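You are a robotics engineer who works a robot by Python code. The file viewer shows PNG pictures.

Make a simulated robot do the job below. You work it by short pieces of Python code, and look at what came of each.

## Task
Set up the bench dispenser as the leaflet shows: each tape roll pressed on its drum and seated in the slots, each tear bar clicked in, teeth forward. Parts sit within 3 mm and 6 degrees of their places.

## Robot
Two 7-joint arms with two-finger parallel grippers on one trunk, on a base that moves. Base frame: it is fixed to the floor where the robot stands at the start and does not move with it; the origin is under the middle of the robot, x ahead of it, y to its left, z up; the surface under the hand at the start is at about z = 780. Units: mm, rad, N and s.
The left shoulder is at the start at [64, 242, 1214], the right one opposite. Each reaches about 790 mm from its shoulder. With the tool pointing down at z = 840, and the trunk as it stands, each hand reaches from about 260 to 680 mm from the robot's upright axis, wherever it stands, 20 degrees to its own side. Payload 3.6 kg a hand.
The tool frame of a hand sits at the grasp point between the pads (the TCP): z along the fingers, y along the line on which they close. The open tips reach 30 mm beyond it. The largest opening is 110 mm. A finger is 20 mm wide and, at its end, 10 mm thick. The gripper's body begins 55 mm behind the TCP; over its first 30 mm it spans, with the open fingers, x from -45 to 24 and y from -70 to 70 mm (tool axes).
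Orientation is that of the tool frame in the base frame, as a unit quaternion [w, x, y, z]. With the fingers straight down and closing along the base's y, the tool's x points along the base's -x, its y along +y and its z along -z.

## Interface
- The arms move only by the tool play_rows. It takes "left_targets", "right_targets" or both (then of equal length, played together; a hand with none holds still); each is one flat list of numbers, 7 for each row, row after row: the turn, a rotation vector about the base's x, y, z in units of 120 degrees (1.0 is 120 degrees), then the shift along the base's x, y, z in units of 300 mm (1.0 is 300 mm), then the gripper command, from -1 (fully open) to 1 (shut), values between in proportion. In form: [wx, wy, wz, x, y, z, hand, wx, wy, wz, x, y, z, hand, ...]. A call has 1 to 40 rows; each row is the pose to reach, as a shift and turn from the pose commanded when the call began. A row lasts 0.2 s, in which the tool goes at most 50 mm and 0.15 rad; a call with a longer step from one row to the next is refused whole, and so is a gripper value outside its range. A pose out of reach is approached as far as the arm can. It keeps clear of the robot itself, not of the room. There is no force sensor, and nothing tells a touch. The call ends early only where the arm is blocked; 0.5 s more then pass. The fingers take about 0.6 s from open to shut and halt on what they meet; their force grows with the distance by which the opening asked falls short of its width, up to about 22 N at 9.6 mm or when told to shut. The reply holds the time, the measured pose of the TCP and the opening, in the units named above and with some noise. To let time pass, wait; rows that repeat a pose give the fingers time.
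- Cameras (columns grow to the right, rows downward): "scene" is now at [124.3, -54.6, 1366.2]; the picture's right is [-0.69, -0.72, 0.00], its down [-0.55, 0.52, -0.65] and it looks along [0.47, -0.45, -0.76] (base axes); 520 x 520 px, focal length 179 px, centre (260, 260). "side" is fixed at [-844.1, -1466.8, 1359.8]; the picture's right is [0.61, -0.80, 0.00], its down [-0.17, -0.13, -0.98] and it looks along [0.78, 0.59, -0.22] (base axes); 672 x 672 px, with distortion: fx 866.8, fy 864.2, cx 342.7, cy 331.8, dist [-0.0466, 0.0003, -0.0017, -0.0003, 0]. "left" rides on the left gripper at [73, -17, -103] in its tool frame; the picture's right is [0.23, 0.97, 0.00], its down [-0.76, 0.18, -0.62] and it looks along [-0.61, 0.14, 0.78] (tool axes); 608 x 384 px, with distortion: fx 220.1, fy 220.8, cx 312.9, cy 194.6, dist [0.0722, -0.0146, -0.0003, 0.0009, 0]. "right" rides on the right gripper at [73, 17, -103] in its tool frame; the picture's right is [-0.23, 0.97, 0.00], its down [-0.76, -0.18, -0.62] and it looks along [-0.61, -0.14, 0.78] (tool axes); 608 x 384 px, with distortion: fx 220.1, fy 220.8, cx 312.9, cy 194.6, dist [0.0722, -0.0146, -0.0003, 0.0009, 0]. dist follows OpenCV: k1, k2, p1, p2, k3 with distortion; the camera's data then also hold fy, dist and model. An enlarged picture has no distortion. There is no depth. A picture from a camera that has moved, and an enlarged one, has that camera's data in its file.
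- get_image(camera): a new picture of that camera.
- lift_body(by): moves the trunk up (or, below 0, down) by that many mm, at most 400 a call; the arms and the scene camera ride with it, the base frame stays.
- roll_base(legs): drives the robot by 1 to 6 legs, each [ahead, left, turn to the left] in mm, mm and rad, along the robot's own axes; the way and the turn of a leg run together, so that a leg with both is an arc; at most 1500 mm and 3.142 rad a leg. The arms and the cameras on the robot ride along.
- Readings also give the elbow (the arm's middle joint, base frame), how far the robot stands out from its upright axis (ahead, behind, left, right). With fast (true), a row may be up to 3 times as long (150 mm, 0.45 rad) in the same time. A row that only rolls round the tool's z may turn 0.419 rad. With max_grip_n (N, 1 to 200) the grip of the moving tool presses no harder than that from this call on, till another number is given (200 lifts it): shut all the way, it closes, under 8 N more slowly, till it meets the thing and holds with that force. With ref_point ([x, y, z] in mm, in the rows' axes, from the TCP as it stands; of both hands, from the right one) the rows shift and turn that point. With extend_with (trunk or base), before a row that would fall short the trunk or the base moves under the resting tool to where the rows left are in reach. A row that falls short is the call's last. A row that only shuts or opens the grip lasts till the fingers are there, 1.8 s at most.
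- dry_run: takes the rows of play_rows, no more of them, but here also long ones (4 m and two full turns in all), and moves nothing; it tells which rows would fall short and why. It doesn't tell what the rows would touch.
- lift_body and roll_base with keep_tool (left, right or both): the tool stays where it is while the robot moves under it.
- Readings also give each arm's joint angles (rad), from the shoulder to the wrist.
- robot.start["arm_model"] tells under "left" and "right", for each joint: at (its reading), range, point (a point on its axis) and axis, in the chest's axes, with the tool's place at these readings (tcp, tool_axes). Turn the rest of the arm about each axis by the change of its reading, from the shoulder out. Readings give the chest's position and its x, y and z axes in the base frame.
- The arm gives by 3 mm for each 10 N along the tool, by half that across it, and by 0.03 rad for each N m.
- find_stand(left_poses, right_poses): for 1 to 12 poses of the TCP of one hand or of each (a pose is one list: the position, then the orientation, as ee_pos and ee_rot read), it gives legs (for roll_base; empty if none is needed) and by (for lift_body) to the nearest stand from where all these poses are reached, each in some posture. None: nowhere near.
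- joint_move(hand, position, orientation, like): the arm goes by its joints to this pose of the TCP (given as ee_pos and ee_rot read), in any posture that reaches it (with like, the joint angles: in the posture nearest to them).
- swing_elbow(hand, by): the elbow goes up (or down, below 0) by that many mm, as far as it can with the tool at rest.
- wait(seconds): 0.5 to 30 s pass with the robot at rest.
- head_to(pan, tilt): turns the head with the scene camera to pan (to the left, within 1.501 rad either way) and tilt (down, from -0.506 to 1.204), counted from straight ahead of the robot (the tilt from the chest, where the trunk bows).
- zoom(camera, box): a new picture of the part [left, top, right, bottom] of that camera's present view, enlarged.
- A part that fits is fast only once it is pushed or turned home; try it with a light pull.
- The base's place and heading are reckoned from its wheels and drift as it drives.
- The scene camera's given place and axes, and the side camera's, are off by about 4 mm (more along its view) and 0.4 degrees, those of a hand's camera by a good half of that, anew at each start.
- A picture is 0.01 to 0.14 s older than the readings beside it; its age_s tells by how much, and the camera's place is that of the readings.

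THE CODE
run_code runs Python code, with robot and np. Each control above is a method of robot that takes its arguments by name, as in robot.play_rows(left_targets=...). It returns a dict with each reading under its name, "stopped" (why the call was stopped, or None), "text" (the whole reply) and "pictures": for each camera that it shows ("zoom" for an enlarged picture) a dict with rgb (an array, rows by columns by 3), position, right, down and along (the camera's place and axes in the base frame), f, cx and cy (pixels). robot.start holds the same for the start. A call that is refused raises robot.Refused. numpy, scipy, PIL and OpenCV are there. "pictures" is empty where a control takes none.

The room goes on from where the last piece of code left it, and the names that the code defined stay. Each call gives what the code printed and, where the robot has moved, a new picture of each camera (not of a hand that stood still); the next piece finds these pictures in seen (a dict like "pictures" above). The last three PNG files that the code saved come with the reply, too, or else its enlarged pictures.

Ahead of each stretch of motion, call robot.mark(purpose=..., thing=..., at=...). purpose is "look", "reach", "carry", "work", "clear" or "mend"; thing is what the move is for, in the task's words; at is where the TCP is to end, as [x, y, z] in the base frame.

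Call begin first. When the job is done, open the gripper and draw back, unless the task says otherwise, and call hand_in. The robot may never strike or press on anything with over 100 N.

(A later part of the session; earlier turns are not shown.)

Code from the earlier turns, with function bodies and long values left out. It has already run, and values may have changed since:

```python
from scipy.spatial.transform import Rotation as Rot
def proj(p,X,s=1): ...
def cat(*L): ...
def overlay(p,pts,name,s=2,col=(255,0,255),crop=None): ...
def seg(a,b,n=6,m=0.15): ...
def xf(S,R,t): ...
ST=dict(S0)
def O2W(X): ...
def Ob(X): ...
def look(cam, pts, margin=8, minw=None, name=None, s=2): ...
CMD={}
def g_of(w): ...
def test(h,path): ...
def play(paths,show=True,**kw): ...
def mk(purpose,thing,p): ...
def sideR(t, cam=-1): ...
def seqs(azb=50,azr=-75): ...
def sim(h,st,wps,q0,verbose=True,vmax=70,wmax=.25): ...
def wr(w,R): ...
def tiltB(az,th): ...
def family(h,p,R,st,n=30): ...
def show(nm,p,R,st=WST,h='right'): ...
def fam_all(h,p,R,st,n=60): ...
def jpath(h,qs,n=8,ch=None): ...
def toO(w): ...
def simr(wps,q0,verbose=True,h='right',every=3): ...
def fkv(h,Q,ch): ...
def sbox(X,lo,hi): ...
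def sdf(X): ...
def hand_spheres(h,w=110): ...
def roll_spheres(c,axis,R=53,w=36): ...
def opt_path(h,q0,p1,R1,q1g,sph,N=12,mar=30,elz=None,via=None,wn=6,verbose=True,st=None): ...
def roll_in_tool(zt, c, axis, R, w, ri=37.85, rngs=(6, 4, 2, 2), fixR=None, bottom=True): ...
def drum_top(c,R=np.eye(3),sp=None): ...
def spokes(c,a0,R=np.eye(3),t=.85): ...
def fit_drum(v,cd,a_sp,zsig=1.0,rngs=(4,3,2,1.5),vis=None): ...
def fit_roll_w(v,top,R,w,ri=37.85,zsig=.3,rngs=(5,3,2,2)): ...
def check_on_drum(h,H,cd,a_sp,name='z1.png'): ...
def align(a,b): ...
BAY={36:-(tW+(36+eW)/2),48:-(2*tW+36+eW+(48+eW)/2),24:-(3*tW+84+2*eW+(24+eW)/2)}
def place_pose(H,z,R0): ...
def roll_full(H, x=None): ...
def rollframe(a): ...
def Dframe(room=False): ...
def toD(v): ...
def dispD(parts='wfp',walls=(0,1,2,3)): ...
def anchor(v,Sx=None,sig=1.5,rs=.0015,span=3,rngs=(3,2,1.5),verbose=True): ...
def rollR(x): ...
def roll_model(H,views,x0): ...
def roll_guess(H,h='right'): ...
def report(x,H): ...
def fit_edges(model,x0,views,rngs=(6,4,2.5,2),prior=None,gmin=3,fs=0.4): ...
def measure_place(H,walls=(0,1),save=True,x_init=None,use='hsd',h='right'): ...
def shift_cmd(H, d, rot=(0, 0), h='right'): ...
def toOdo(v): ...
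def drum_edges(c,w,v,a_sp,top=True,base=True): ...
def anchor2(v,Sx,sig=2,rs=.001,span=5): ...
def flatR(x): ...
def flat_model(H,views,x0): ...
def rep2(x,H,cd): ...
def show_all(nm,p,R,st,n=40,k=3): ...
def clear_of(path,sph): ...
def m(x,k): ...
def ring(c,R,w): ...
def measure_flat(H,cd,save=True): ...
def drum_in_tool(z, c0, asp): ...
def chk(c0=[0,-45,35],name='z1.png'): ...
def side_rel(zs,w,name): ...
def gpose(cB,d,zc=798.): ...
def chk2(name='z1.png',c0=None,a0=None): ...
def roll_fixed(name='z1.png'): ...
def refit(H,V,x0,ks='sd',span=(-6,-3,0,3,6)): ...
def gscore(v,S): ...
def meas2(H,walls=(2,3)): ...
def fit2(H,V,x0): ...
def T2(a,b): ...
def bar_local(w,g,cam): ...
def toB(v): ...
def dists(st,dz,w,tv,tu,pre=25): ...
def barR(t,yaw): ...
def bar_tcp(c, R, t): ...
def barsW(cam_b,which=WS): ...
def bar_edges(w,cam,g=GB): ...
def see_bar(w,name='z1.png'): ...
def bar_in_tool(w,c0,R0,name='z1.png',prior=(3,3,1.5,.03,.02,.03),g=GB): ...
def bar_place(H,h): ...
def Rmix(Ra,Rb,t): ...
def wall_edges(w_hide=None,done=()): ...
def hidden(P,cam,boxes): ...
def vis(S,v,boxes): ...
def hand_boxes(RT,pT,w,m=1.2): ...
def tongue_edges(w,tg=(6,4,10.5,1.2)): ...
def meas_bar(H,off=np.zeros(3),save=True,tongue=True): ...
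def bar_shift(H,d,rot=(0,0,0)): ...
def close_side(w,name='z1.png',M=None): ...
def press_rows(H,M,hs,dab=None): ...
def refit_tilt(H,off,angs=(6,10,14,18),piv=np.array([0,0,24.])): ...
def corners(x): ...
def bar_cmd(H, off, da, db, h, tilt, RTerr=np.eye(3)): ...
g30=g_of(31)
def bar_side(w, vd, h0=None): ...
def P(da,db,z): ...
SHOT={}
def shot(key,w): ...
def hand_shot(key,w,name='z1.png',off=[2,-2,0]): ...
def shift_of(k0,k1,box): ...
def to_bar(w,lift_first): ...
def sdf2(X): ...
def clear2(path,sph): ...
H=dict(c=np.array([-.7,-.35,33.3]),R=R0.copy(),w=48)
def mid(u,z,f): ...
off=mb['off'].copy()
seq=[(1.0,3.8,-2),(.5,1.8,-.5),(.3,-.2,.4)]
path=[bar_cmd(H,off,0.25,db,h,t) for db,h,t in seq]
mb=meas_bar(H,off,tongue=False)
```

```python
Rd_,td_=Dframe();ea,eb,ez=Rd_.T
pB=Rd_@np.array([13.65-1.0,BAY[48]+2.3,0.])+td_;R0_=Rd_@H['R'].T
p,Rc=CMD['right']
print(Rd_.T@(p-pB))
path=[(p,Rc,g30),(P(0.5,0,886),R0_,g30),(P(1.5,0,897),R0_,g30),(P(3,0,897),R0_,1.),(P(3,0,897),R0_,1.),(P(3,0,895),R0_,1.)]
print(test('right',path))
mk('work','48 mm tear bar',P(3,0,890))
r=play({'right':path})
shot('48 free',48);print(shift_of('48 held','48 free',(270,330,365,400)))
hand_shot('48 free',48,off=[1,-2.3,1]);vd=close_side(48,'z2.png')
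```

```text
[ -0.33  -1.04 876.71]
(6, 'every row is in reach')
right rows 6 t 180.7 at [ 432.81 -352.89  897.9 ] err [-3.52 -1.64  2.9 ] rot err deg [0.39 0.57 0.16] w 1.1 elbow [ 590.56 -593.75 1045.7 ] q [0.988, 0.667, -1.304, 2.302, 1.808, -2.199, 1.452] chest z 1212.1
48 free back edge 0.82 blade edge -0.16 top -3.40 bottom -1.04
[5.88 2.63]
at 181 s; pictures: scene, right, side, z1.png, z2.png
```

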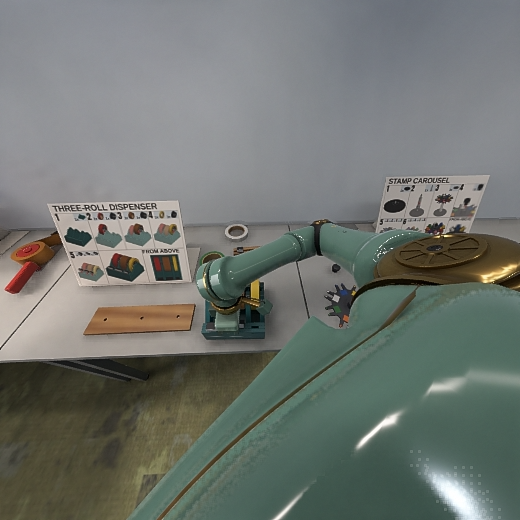

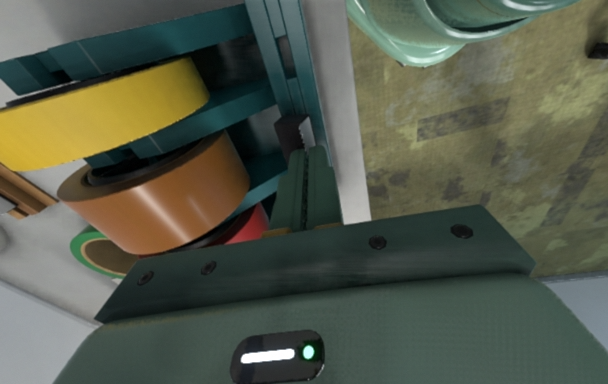

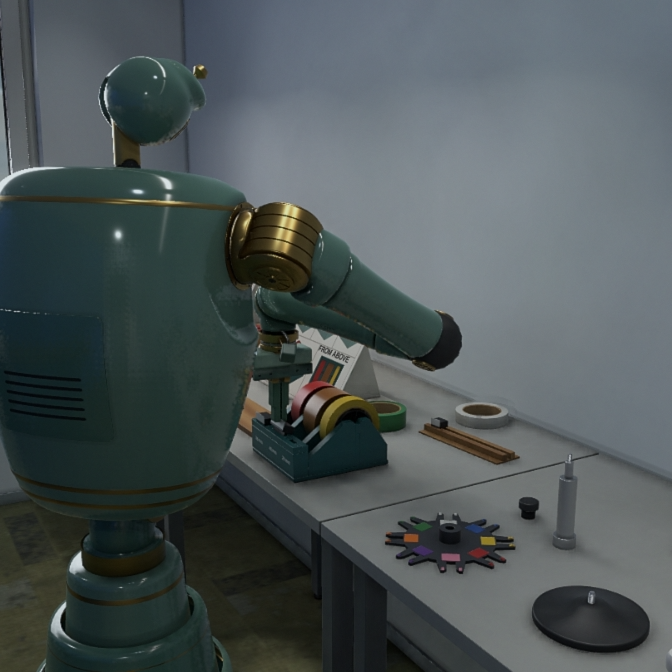

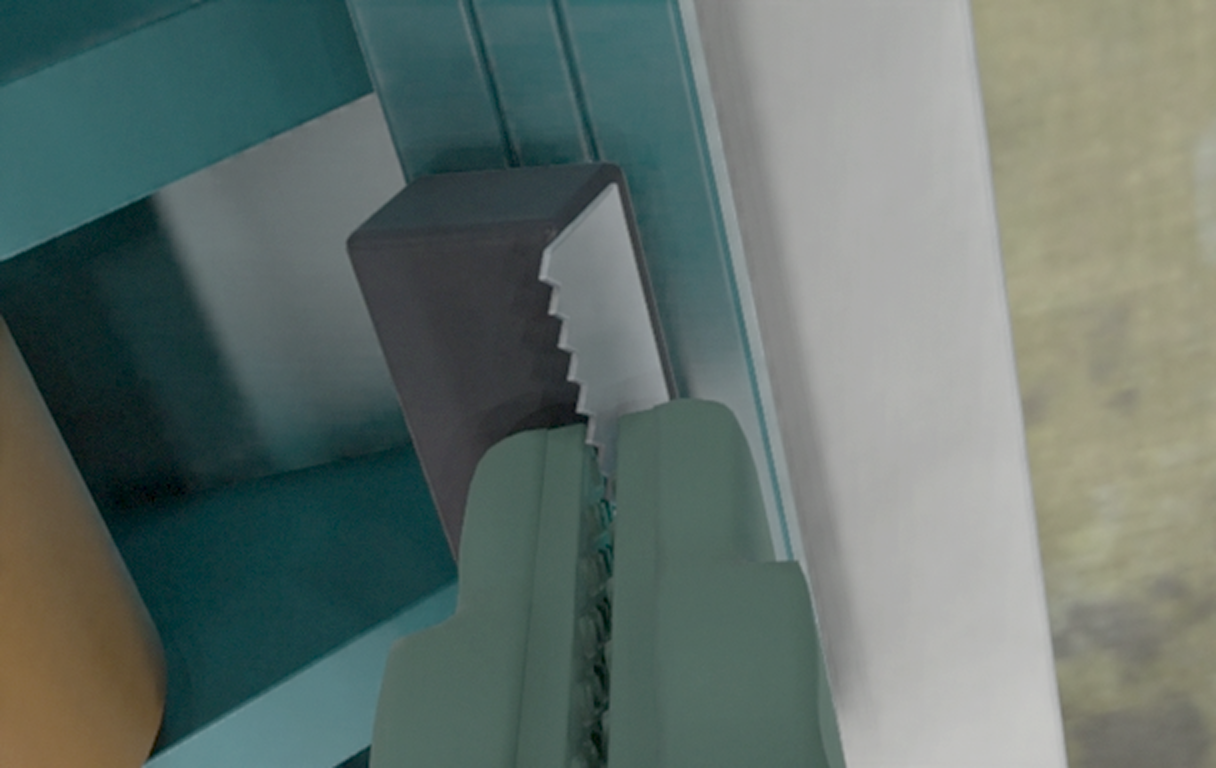

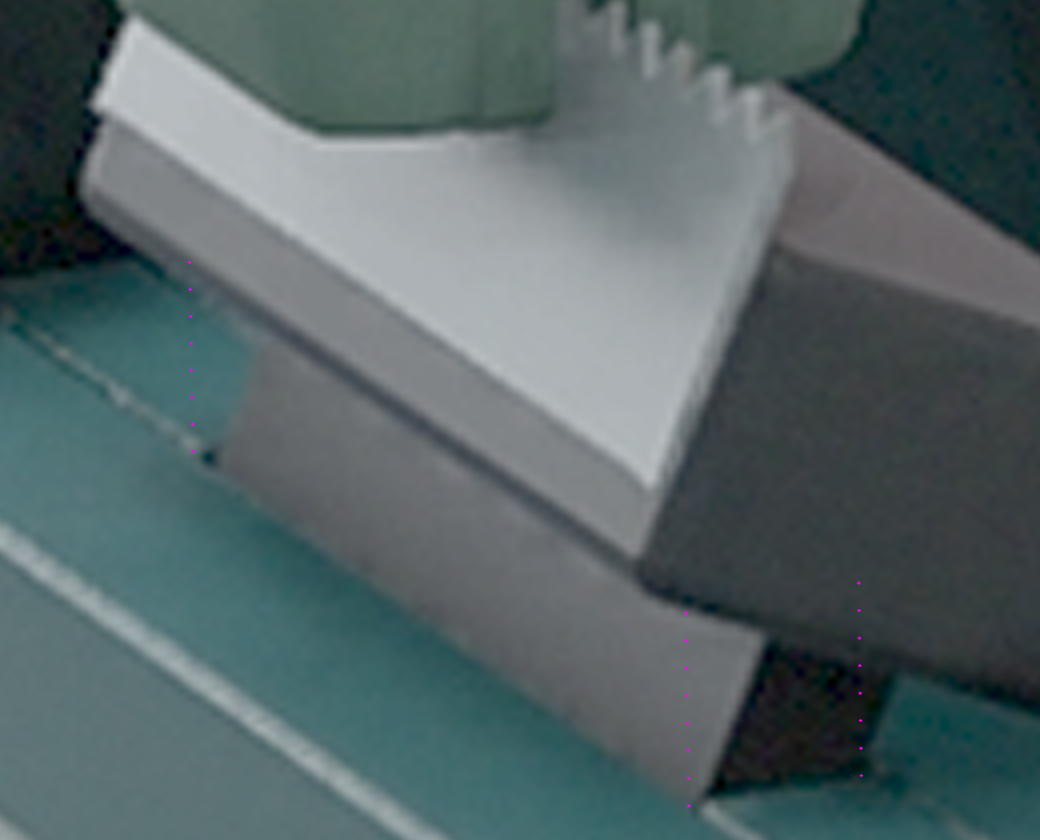

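```python
R,t=Dframe();w=48
box2=np.array([[a,b,z] for a in(-3,45) for b in(BAY[w]+45,BAY[w]-75) for z in(835,885)])
vd=anchor(look('side',O2W(box2@R.T+t)),sig=.7,rs=.0005,verbose=False)
c=proj(vd,[15,BAY[w],858.],6)[0].astype(int)
o=dict(vd);o['rgb']=(255*(vd['rgb']/255.)**.62).astype(np.uint8)
def barS(w):
    L=(w+3.1)/2;d=10.7;h=(w-4)/2
    return cat(seg([-d,-L,0],[-d,L,0],14,.06),seg([-d,-L,0],[d,-L,0],10,.1),seg([d,-L,0],[d,-L,13],6),seg([-d+2,-L,13],[d,-L,13],10,.08),seg([d,-L,13],[d,0,13],8,.1),
       seg([-3,h,-4],[-3,h,-7],4,.1),seg([-3,-h,-1],[-3,-h,-7],6,.1),seg([3,-h,-1],[3,-h,-6],6,.1),seg([-d-.5,-L,2],[-d-.5,-L,14],8,.1))
S=barS(w)
def mm_(x,k): 
    Rq=Rot.from_rotvec(x[3:]).as_matrix();return xf(S,Rq,np.array([13.65,BAY[w],844.5])+x[:3]-Rq@[0,0,-10.5])
x0=np.array([-1.,0,-3,0,np.radians(24),0])
x,q=fit_edges(mm_,x0,{'d':vd},rngs=(9,6,4,3,2),gmin=2,fs=1.,prior=lambda x:(x-x0)/np.array([2,.3,3,.02,.2,.02]))
print(x[:3],np.degrees(x[3:]),q)
overlay(o,mm_(x,0)[0],'z1.png',6,crop=(c[0]-600,c[1]-480,c[0]+600,c[1]+480))
print(R.T@(np.array(ST['right_ee_pos'])-pB),R.T@(CMD['right'][0]-pB))
print(r['text'])
```

```text
[-1.31 -0.   -3.82] [-0.44 26.02 -0.28] (np.float64(0.020652892803807606), np.float64(0.9924650161463939), 929)
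[ -0.47  -1.74 897.9 ] [  3.  -0. 895.]
time: 180.7
left_ee_pos: [99.5, 0.2, 990.4]
left_ee_rot: [-0.005, -0.524, 0.852, -0.004]
left_gripper_width: 109.9
left_joint angles: [1.182, 1.635, -1.183, 2.293, 2.061, -1.754, 1.995]
left_elbow: [-177.9, 70.2, 1217.6]
right_ee_pos: [259.0, -503.1, 897.9]
right_ee_rot: [0.0, -0.541, 0.841, 0.006]
right_gripper_width: 1.1
right_joint angles: [0.988, 0.667, -1.304, 2.302, 1.808, -2.199, 1.452]
right_elbow: [309.3, -786.6, 1045.7]
right joints allow a turn about the tool's z of: [1.571, -4.712]
trunk travel left (down, up): [-325.0, 438.0]
robot x, y, heading: [-76.8, -478.4, 0.317]
stands out: [375.0, 324.0, 622.0, 480.0]
chest position: [-34.7, -465.5, 1212.1]
chest axes: [[0.9429, 0.3085, -0.1255], [-0.3111, 0.9504, -0.0006], [0.1191, 0.0396, 0.9921]]
head pan, tilt: [-0.763, 0.859]
at 181 s; pictures: z1.png
```

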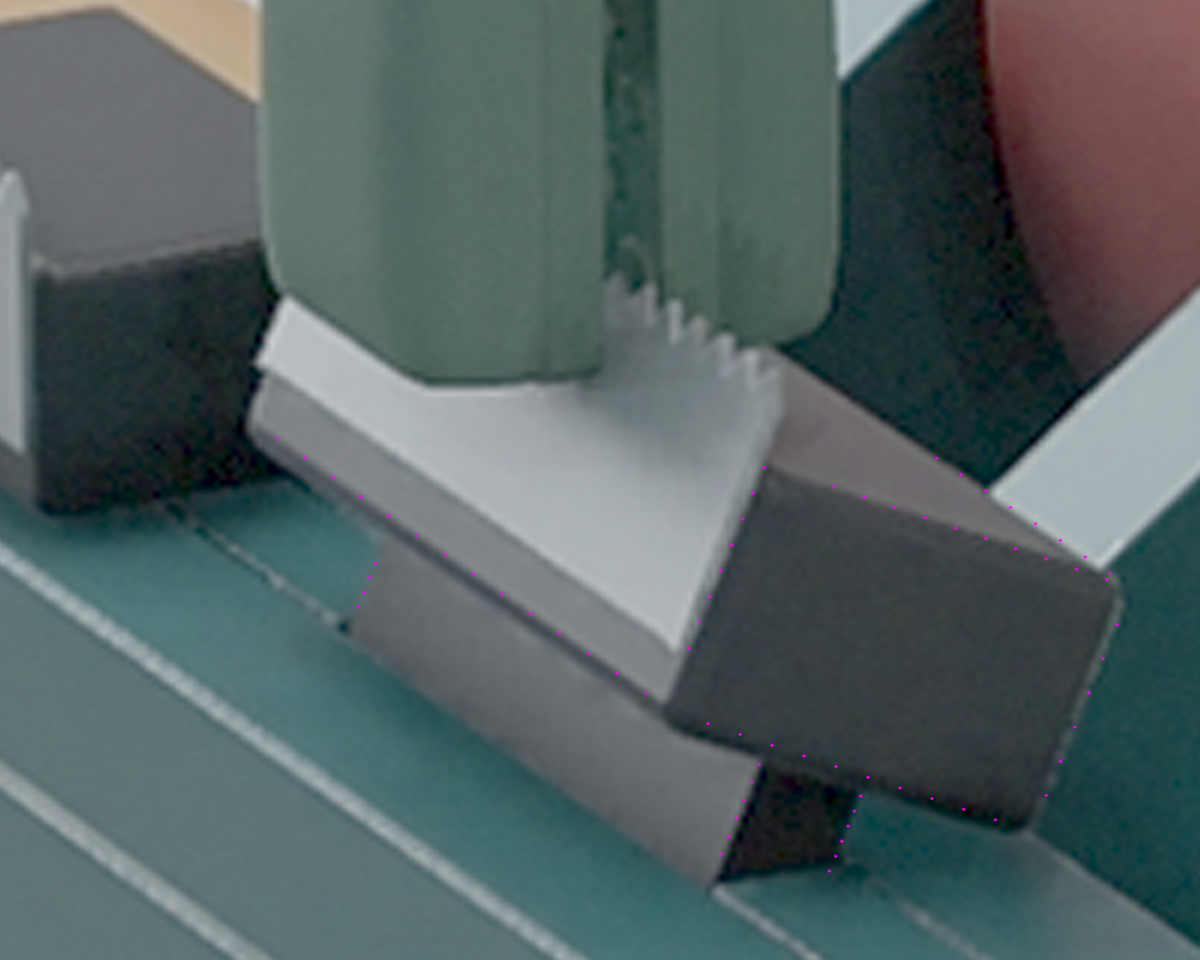

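```python
path=[(P(-1.5,0,894.8),R0_,1.),(P(-5.8,0,894.2),R0_,1.),(P(-9,0,893.2),R0_,1.),(P(-10.8,0,892),R0_,1.)]
mk('mend','48 mm tear bar',P(-10.8,0,888.5))
r=play({'right':path})
def side_fit(x0,name='z1.png',w=48):
    R,t=Dframe();box2=np.array([[a,b,z] for a in(-3,45) for b in(BAY[w]+45,BAY[w]-75) for z in(835,885)])
    vd=anchor(look('side',O2W(box2@R.T+t)),sig=.7,rs=.0005,verbose=False)
    c=proj(vd,[13,BAY[w],856.],6)[0].astype(int);o=dict(vd);o['rgb']=(255*(vd['rgb']/255.)**.62).astype(np.uint8);S=barS(w)
    def mm_(x,k):
        Rq=Rot.from_rotvec(x[3:]).as_matrix();return xf(S,Rq,np.array([13.65,BAY[w],844.5])+x[:3]-Rq@[0,0,-10.5])
    x,q=fit_edges(mm_,x0,{'d':vd},rngs=(9,6,4,3,2),gmin=2,fs=1.,prior=lambda x:(x-x0)/np.array([2,.3,3,.02,.2,.02]))
    print(x[:3],np.degrees(x[3:]),q);overlay(o,mm_(x,0)[0],name,6,crop=(c[0]-600,c[1]-480,c[0]+600,c[1]+480));return x
x=side_fit(np.array([0,0,-4.5,0,.03,0]))
hand_shot('m1',48,'z2.png',off=[1,-2.3,1])
```

```text
right rows 4 t 181.7 at [ 422.93 -351.89  891.8 ] err [ 0.39 -1.02 -0.2 ] rot err deg [ 0.19 -0.13  0.  ] w 0.0 elbow [ 583.57 -588.59 1038.3 ] q [0.972, 0.635, -1.323, 2.311, 1.792, -2.232, 1.51] chest z 1211.0
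[ 0.11 -0.01 -7.47] [ 0.05  0.66 -0.06] (np.float64(0.004446887021237654), np.float64(0.9956474428726877), 919)
at 182 s; pictures: scene, right, side, z1.png, z2.png
```

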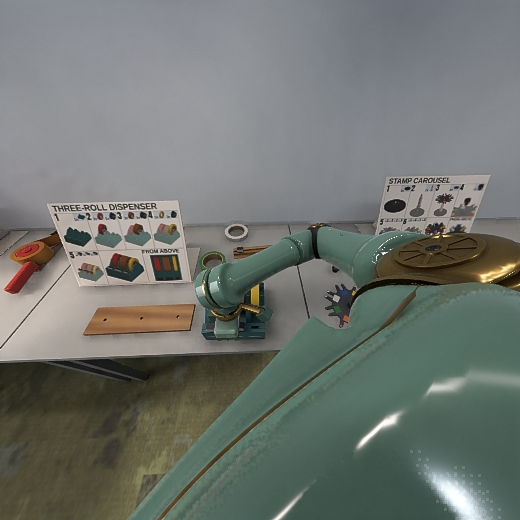

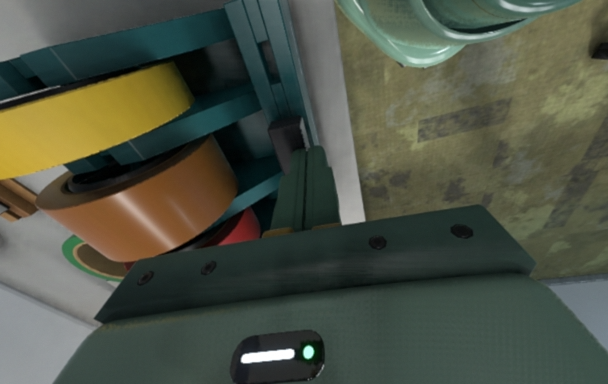

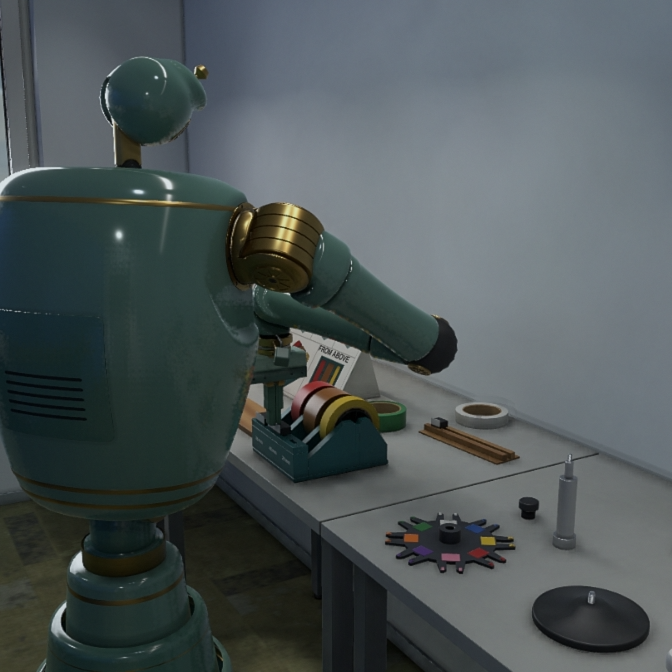

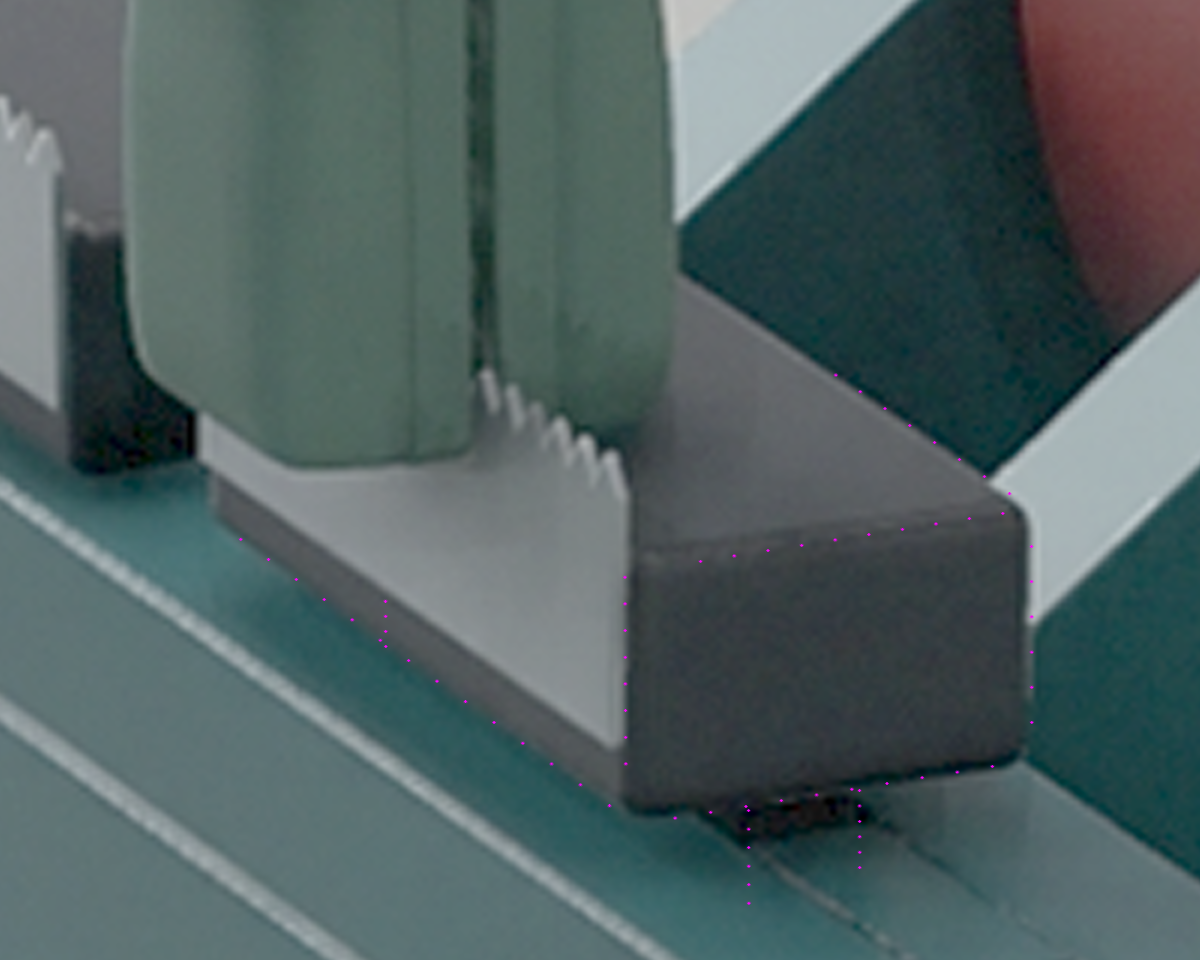

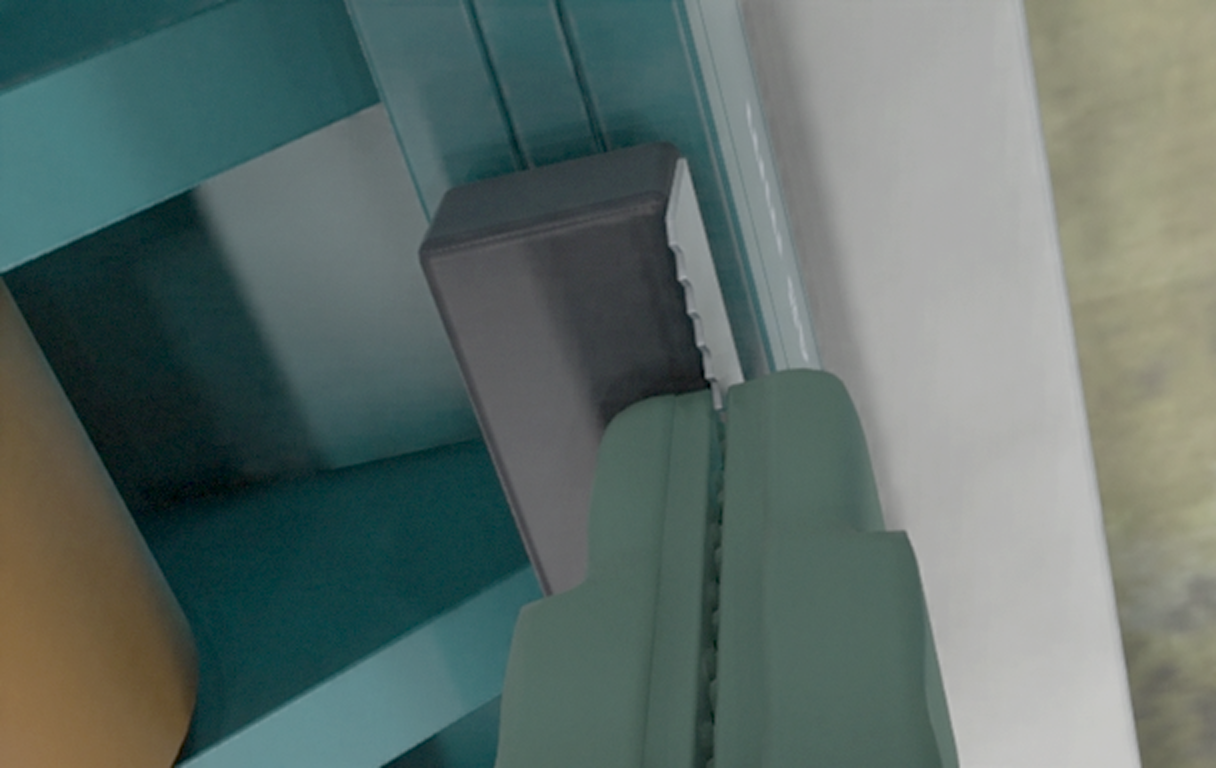

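```python
g10=g_of(11)
path=[(P(-10.8,0,890.2),R0_,1.),(P(-10.8,0,890.2),R0_,g10),(P(-10.8,0,890.2),R0_,g10),(P(-10.8,0,890.2),R0_,g10)]
r=play({'right':path})
print(ST['right_gripper_width'])
if ST['right_gripper_width']>8:
    r=play({'right':[(P(-10.8,0,898),R0_,g10)]})
x=side_fit(np.array([0,0,-10,0,.0,0]))
shot('48 free',48)
```

```text
right rows 4 t 182.7 at [ 422.97 -352.75  889.9 ] err [ 0.43 -1.87 -0.3 ] rot err deg [0.26 0.38 0.  ] w 11.1 elbow [ 580.93 -590.04 1032.8 ] q [0.962, 0.637, -1.318, 2.304, 1.785, -2.224, 1.492] chest z 1211.0
11.1
right rows 1 t 183.3 at [ 422.72 -351.66  897.7 ] err [ 0.18 -0.78 -0.3 ] rot err deg [0.19 0.28 0.  ] w 11.1 elbow [ 589.15 -587.4  1043.1 ] q [0.99, 0.641, -1.321, 2.318, 1.817, -2.229, 1.513] chest z 1211.0
[ 0.44  0.01 -9.86] [ 0.07 -0.24 -0.19] (np.float64(0.005158635806705736), np.float64(0.9870550161812298), 927)
48 free back edge 0.76 blade edge 0.40 top -0.16 bottom -0.04
at 183 s; pictures: scene, right, side, z1.png
```

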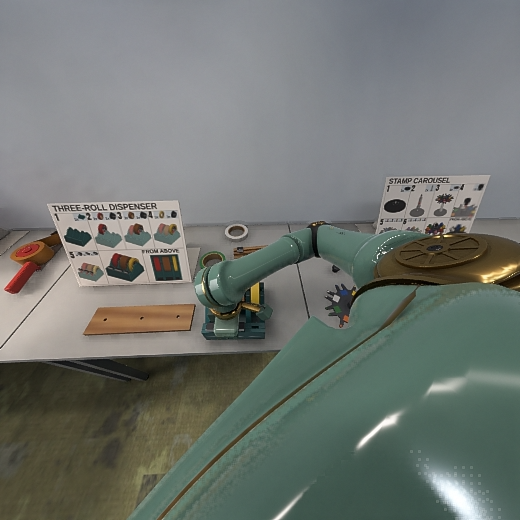

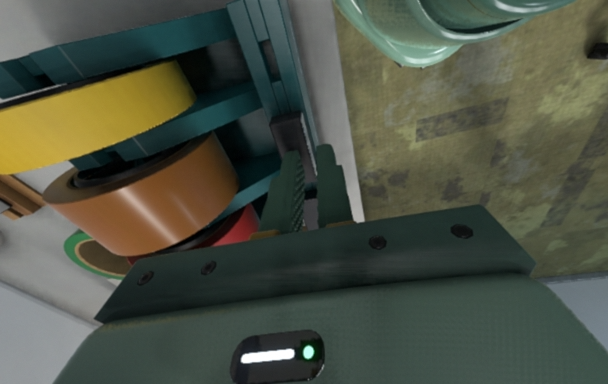

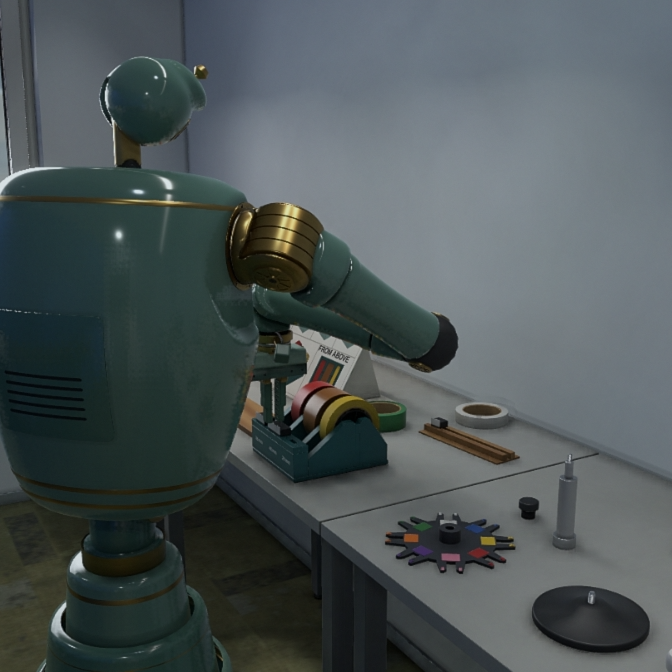

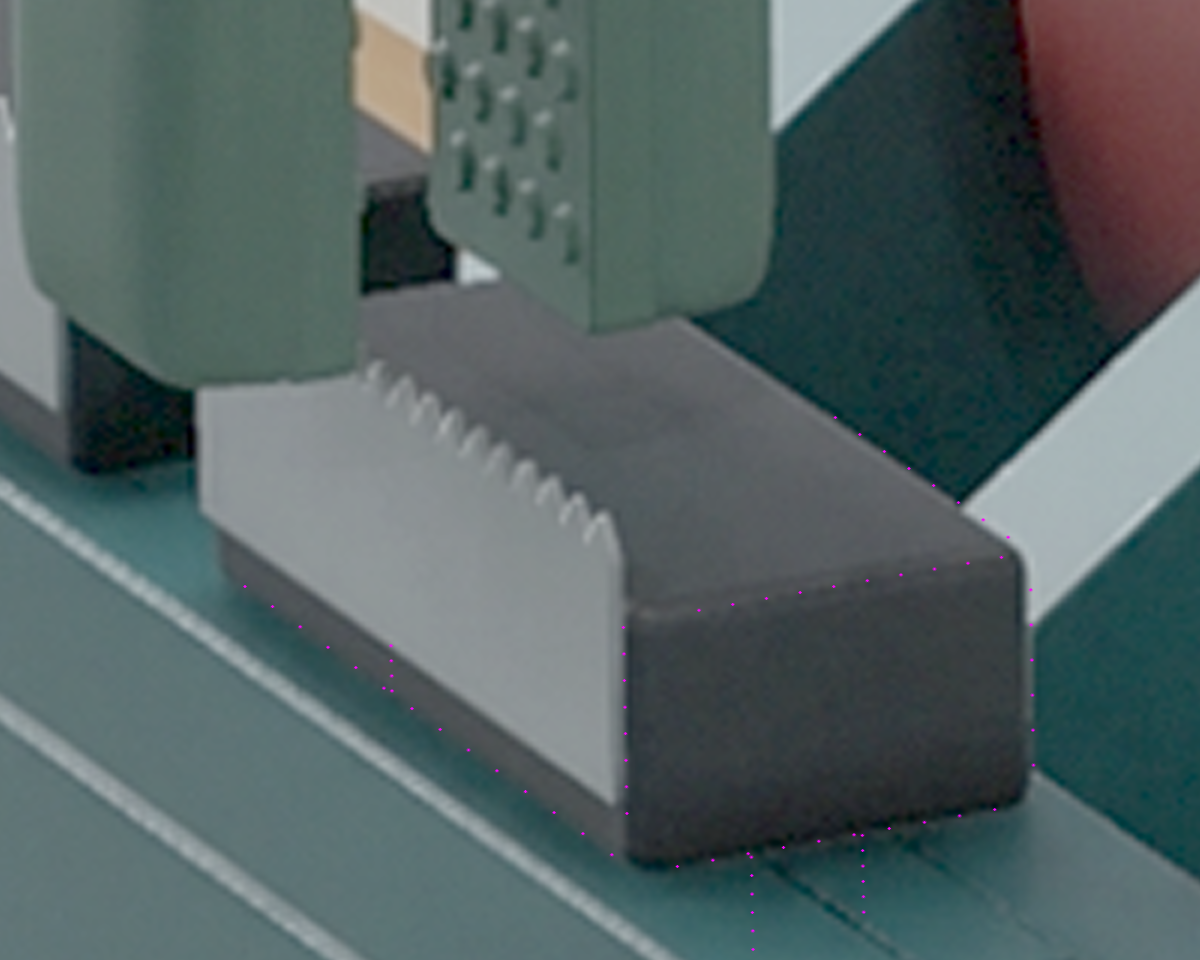

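```python
mk('work','48 mm tear bar',P(3,0,889))
r=play({'right':[(P(-4,0,898.5),R0_,1.),(P(2.5,0,898),R0_,1.),(P(3,0,894),R0_,1.)]})
e_=Rd_.T@(np.array(ST['right_ee_pos'])-pB);print(e_)
if abs(e_[0]-3.3)<1.6 and ST['right_gripper_width']<1:
    r=play({'right':[(P(3,0,z),R0_,1.) for z in(888,882,878,877,877)]})
    print(Rd_.T@(np.array(ST['right_ee_pos'])-pB))
shot('48 pressed',48)
x=side_fit(np.array([0,0,-10,0,.0,0]))
```

```text
right rows 3 t 184.4 at [ 437.06 -351.62  893.6 ] err [ 0.73 -0.38 -0.4 ] rot err deg [0.19 0.28 0.  ] w 0.0 elbow [ 587.71 -595.73 1039.9 ] q [0.972, 0.668, -1.29, 2.29, 1.801, -2.206, 1.438] chest z 1211.0
[  3.74  -0.36 893.6 ]
right rows 5 t 185.5 at [ 436.98 -351.43  890.8 ] err [ 0.65 -0.19 13.8 ] rot err deg [0.32 0.06 0.06] w 0.0 elbow [ 587.04 -596.46 1038.5 ] q [0.962, 0.663, -1.293, 2.278, 1.778, -2.199, 1.424] chest z 1212.0
[  3.65  -0.18 890.8 ]
48 pressed back edge 0.82 blade edge 0.40 top -3.16 bottom -0.10
[ 0.21  0.01 -8.59] [ 2.48 -0.32 -0.64] (np.float64(0.039170954837187515), np.float64(0.9879385964912281), 912)
at 186 s; pictures: scene, right, side, z1.png
```

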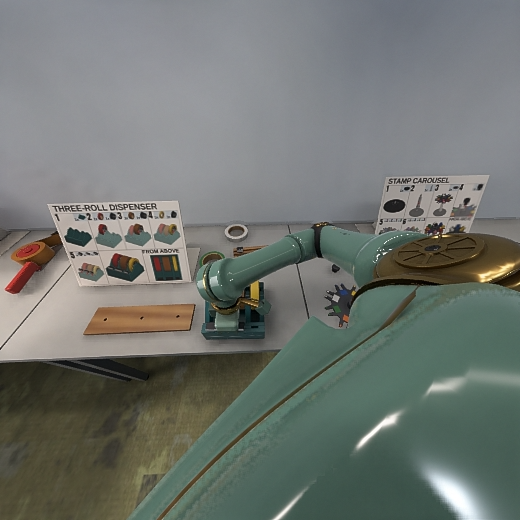

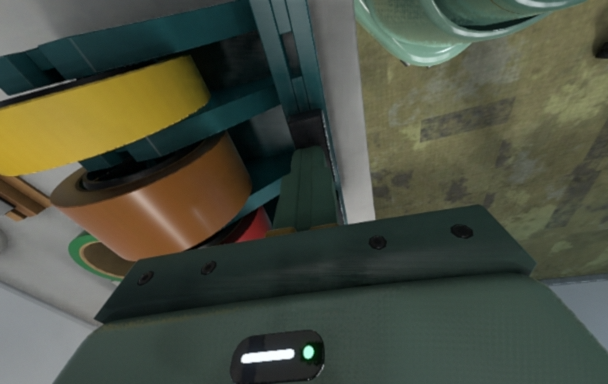

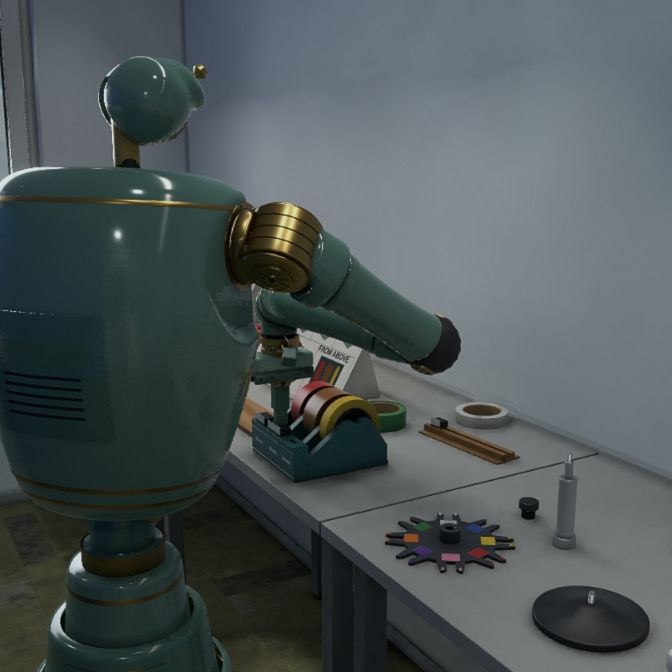

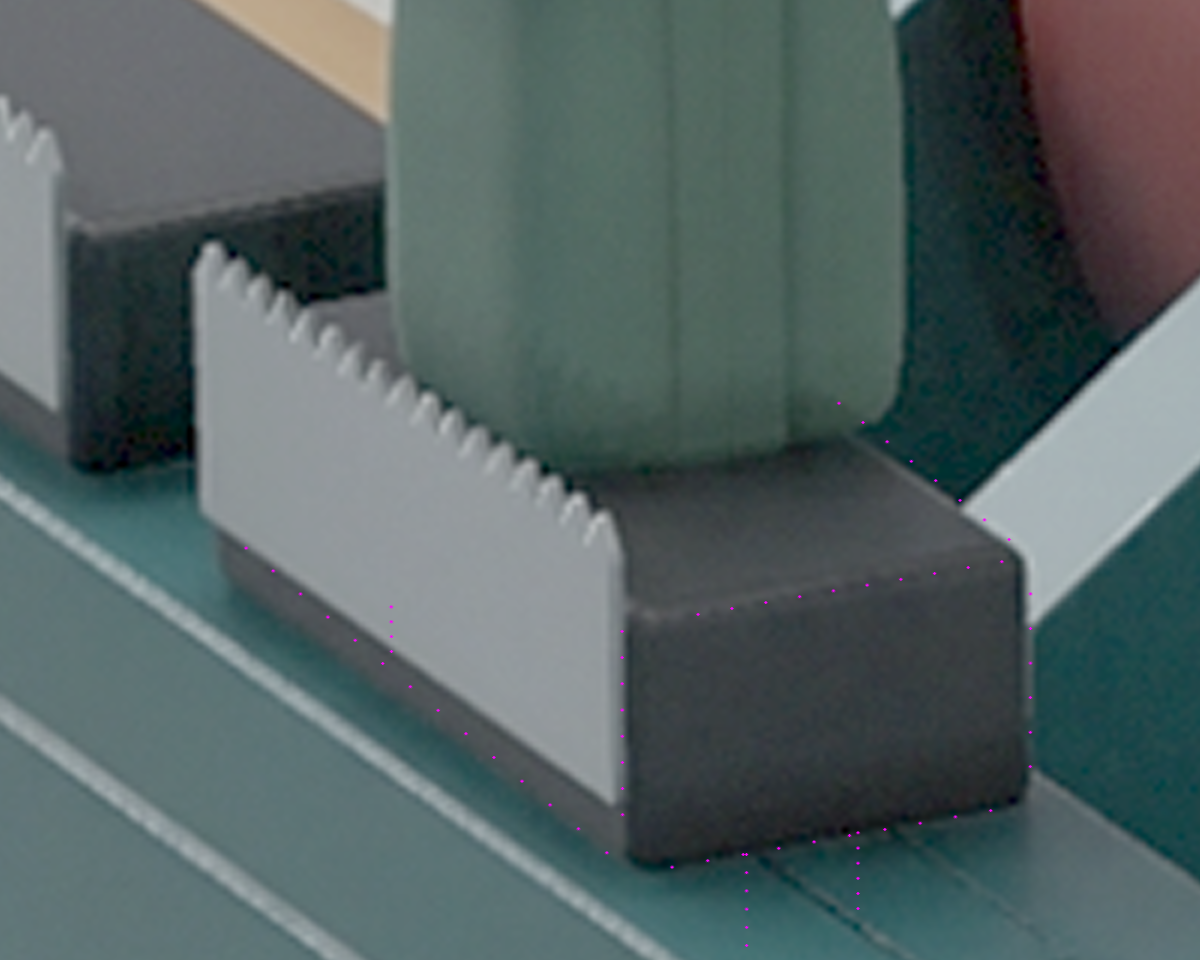

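```python
mk('clear','48 mm tear bar',P(3,0,899))
r=play({'right':[(P(3,0,z),R0_,1.) for z in(883,890,899)]})
shot('48 after',48)
v=SHOT['geo',48];c=proj(v,[13.65,BAY[48]-25,851.])[0].astype(int);print(c)
bx=(c[0]-50,c[1]-35,c[0]+45,c[1]+25)
print(shift_of('48 free','48 after',bx),shift_of('48 free','48 pressed',bx))
x=side_fit(np.array([0,0,-10,0,.0,0]))
hand_shot('48 after',48,'z2.png',off=[1,-2.3,1])
```

```text
right rows 3 t 186.5 at [ 436.71 -351.33  897.7 ] err [ 0.39 -0.09 -1.3 ] rot err deg [0.1  0.35 0.  ] w 0.0 elbow [ 588.99 -596.17 1044.4 ] q [0.977, 0.663, -1.283, 2.295, 1.822, -2.225, 1.457] chest z 1211.3
48 after back edge 0.78 blade edge 0.38 top -0.16 bottom -0.08
[324 371]
[0. 0.] [0.01 0.  ]
[ 0.42  0.01 -9.69] [ 0.36 -0.26 -0.17] (np.float64(0.012651172501666029), np.float64(0.9902067464635473), 919)
at 186 s; pictures: scene, right, side, z1.png, z2.png
```

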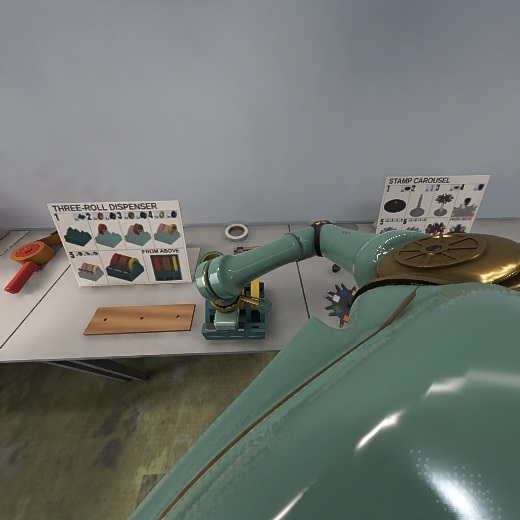

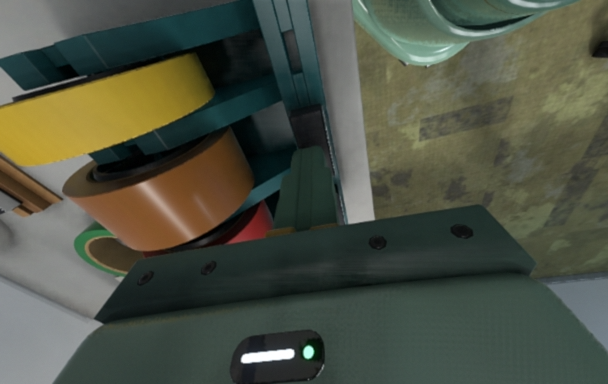

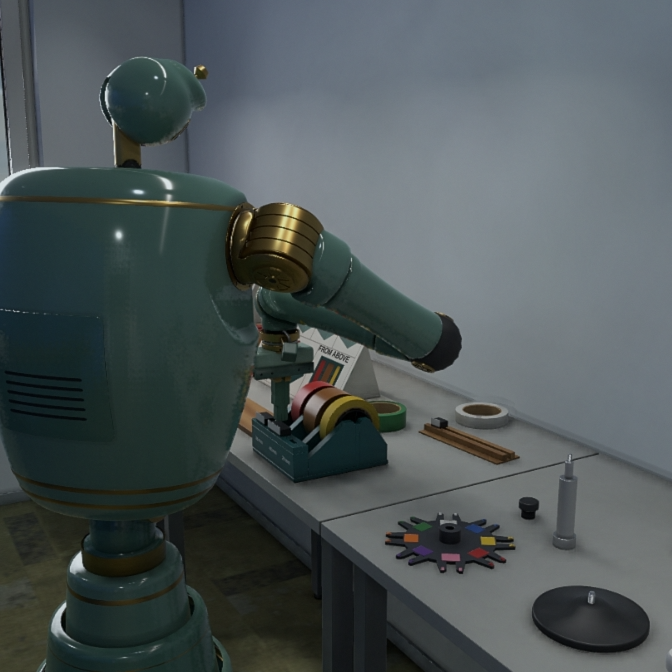

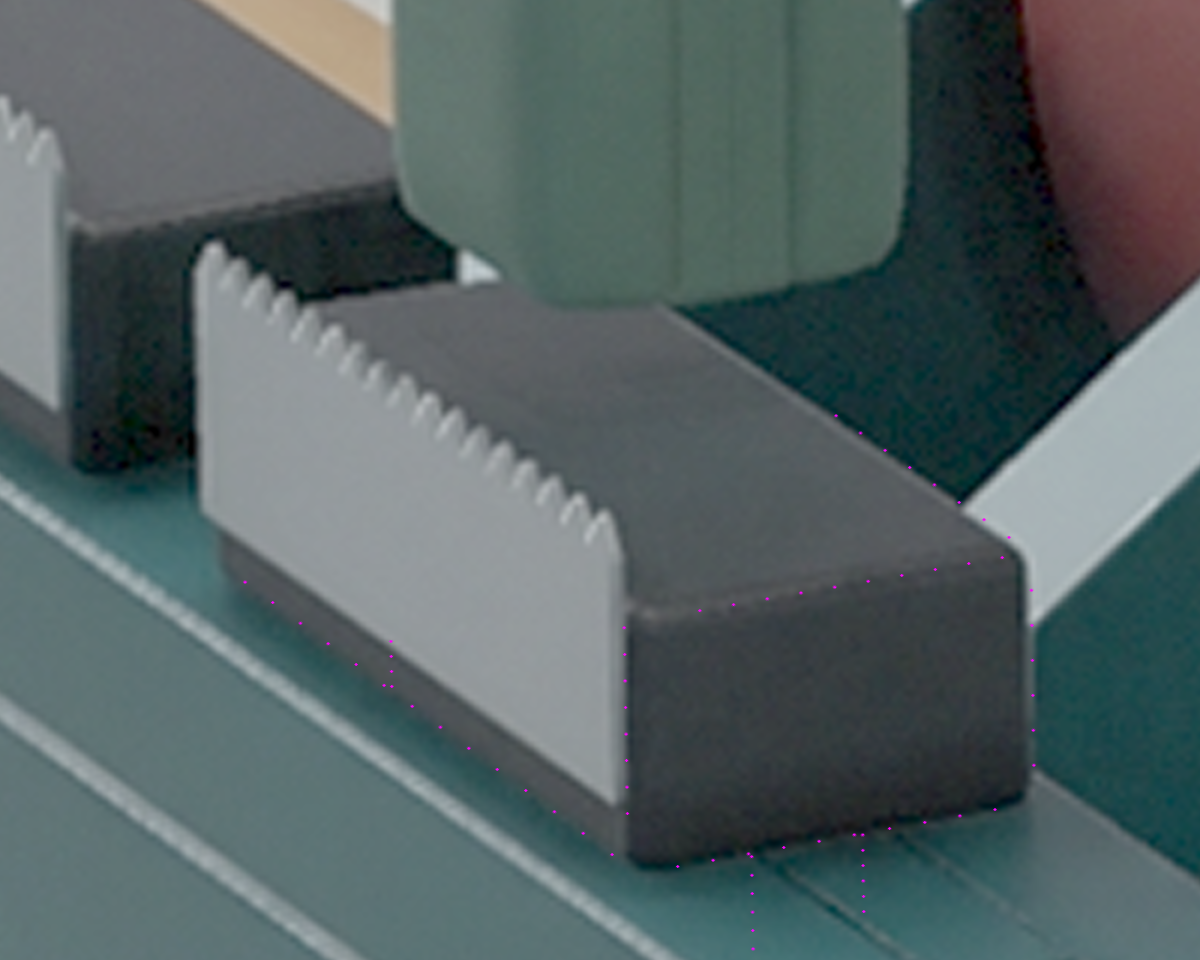

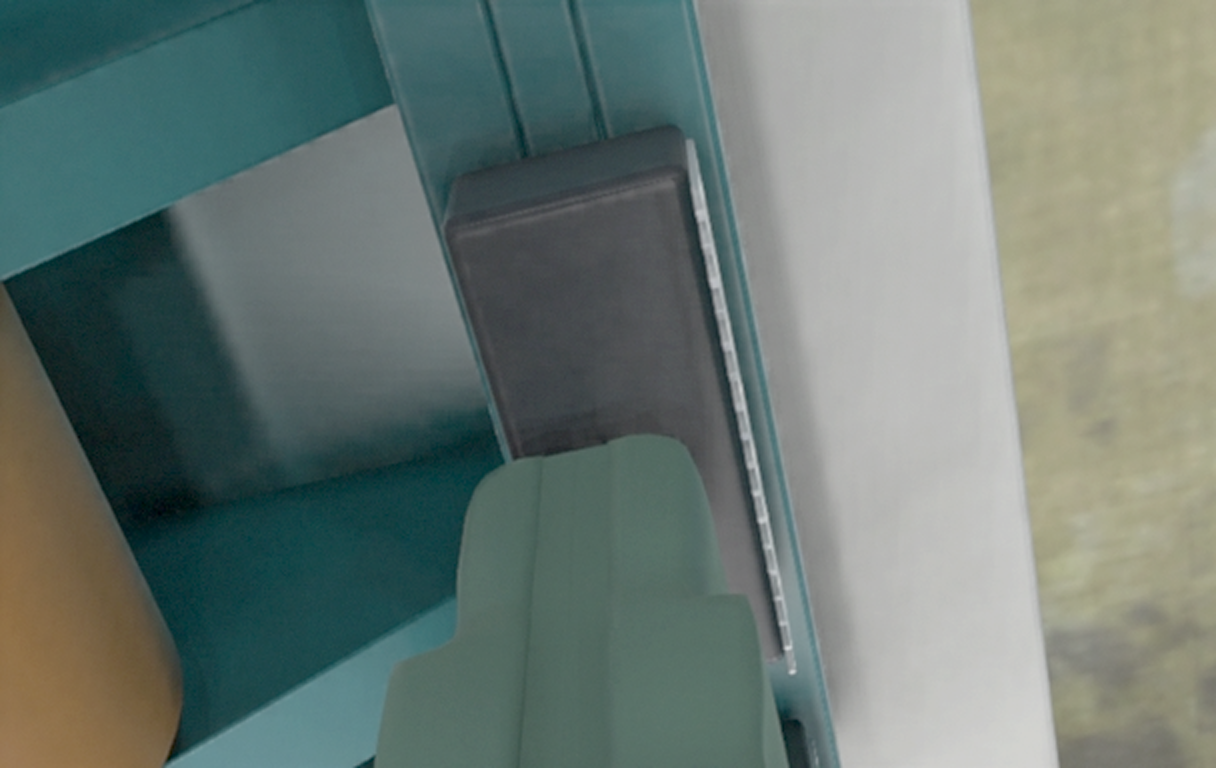

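```python
v=SHOT['geo',48]
for nm_,pt in(('wall corner',[0,-181,835.]),('36 bar',[8,BAY[36]-20,851.]),('24 pocket',[13.65,BAY[24],844.5]),('text',[0,BAY[48],815.])):
    c=proj(v,pt)[0].astype(int);bx=(c[0]-22,c[1]-18,c[0]+(10 if nm_=='36 bar' else 22),c[1]+18)
    print(nm_,c,shift_of('48 held','48 after',bx))
print([k for k in SHOT])
shot('36 now',36)
```

```text
wall corner [369 493] [0.91 0.  ]
36 bar [216 309] [ 0.68 -0.3 ]
24 pocket [369 424] [0.87 0.01]
text [249 468] [0.61 0.  ]
['A', ('geo', 36), ('h', 'A'), 'A2', 'press', 'B', ('h', 'B'), 'C0', 'C1', ('h', 'C1'), 'D0', 'D1', ('h', 'D1'), 'E', '48 held', ('geo', 48), '48 free', ('h', '48 free'), ('h', 'm1'), '48 pressed', '48 after', ('h', '48 after')]
36 now back edge -1.10 blade edge -0.58 top 0.00 bottom -0.10
at 186 s; pictures: 797_zoom.png, 799_zoom.png, 801_zoom.png
```

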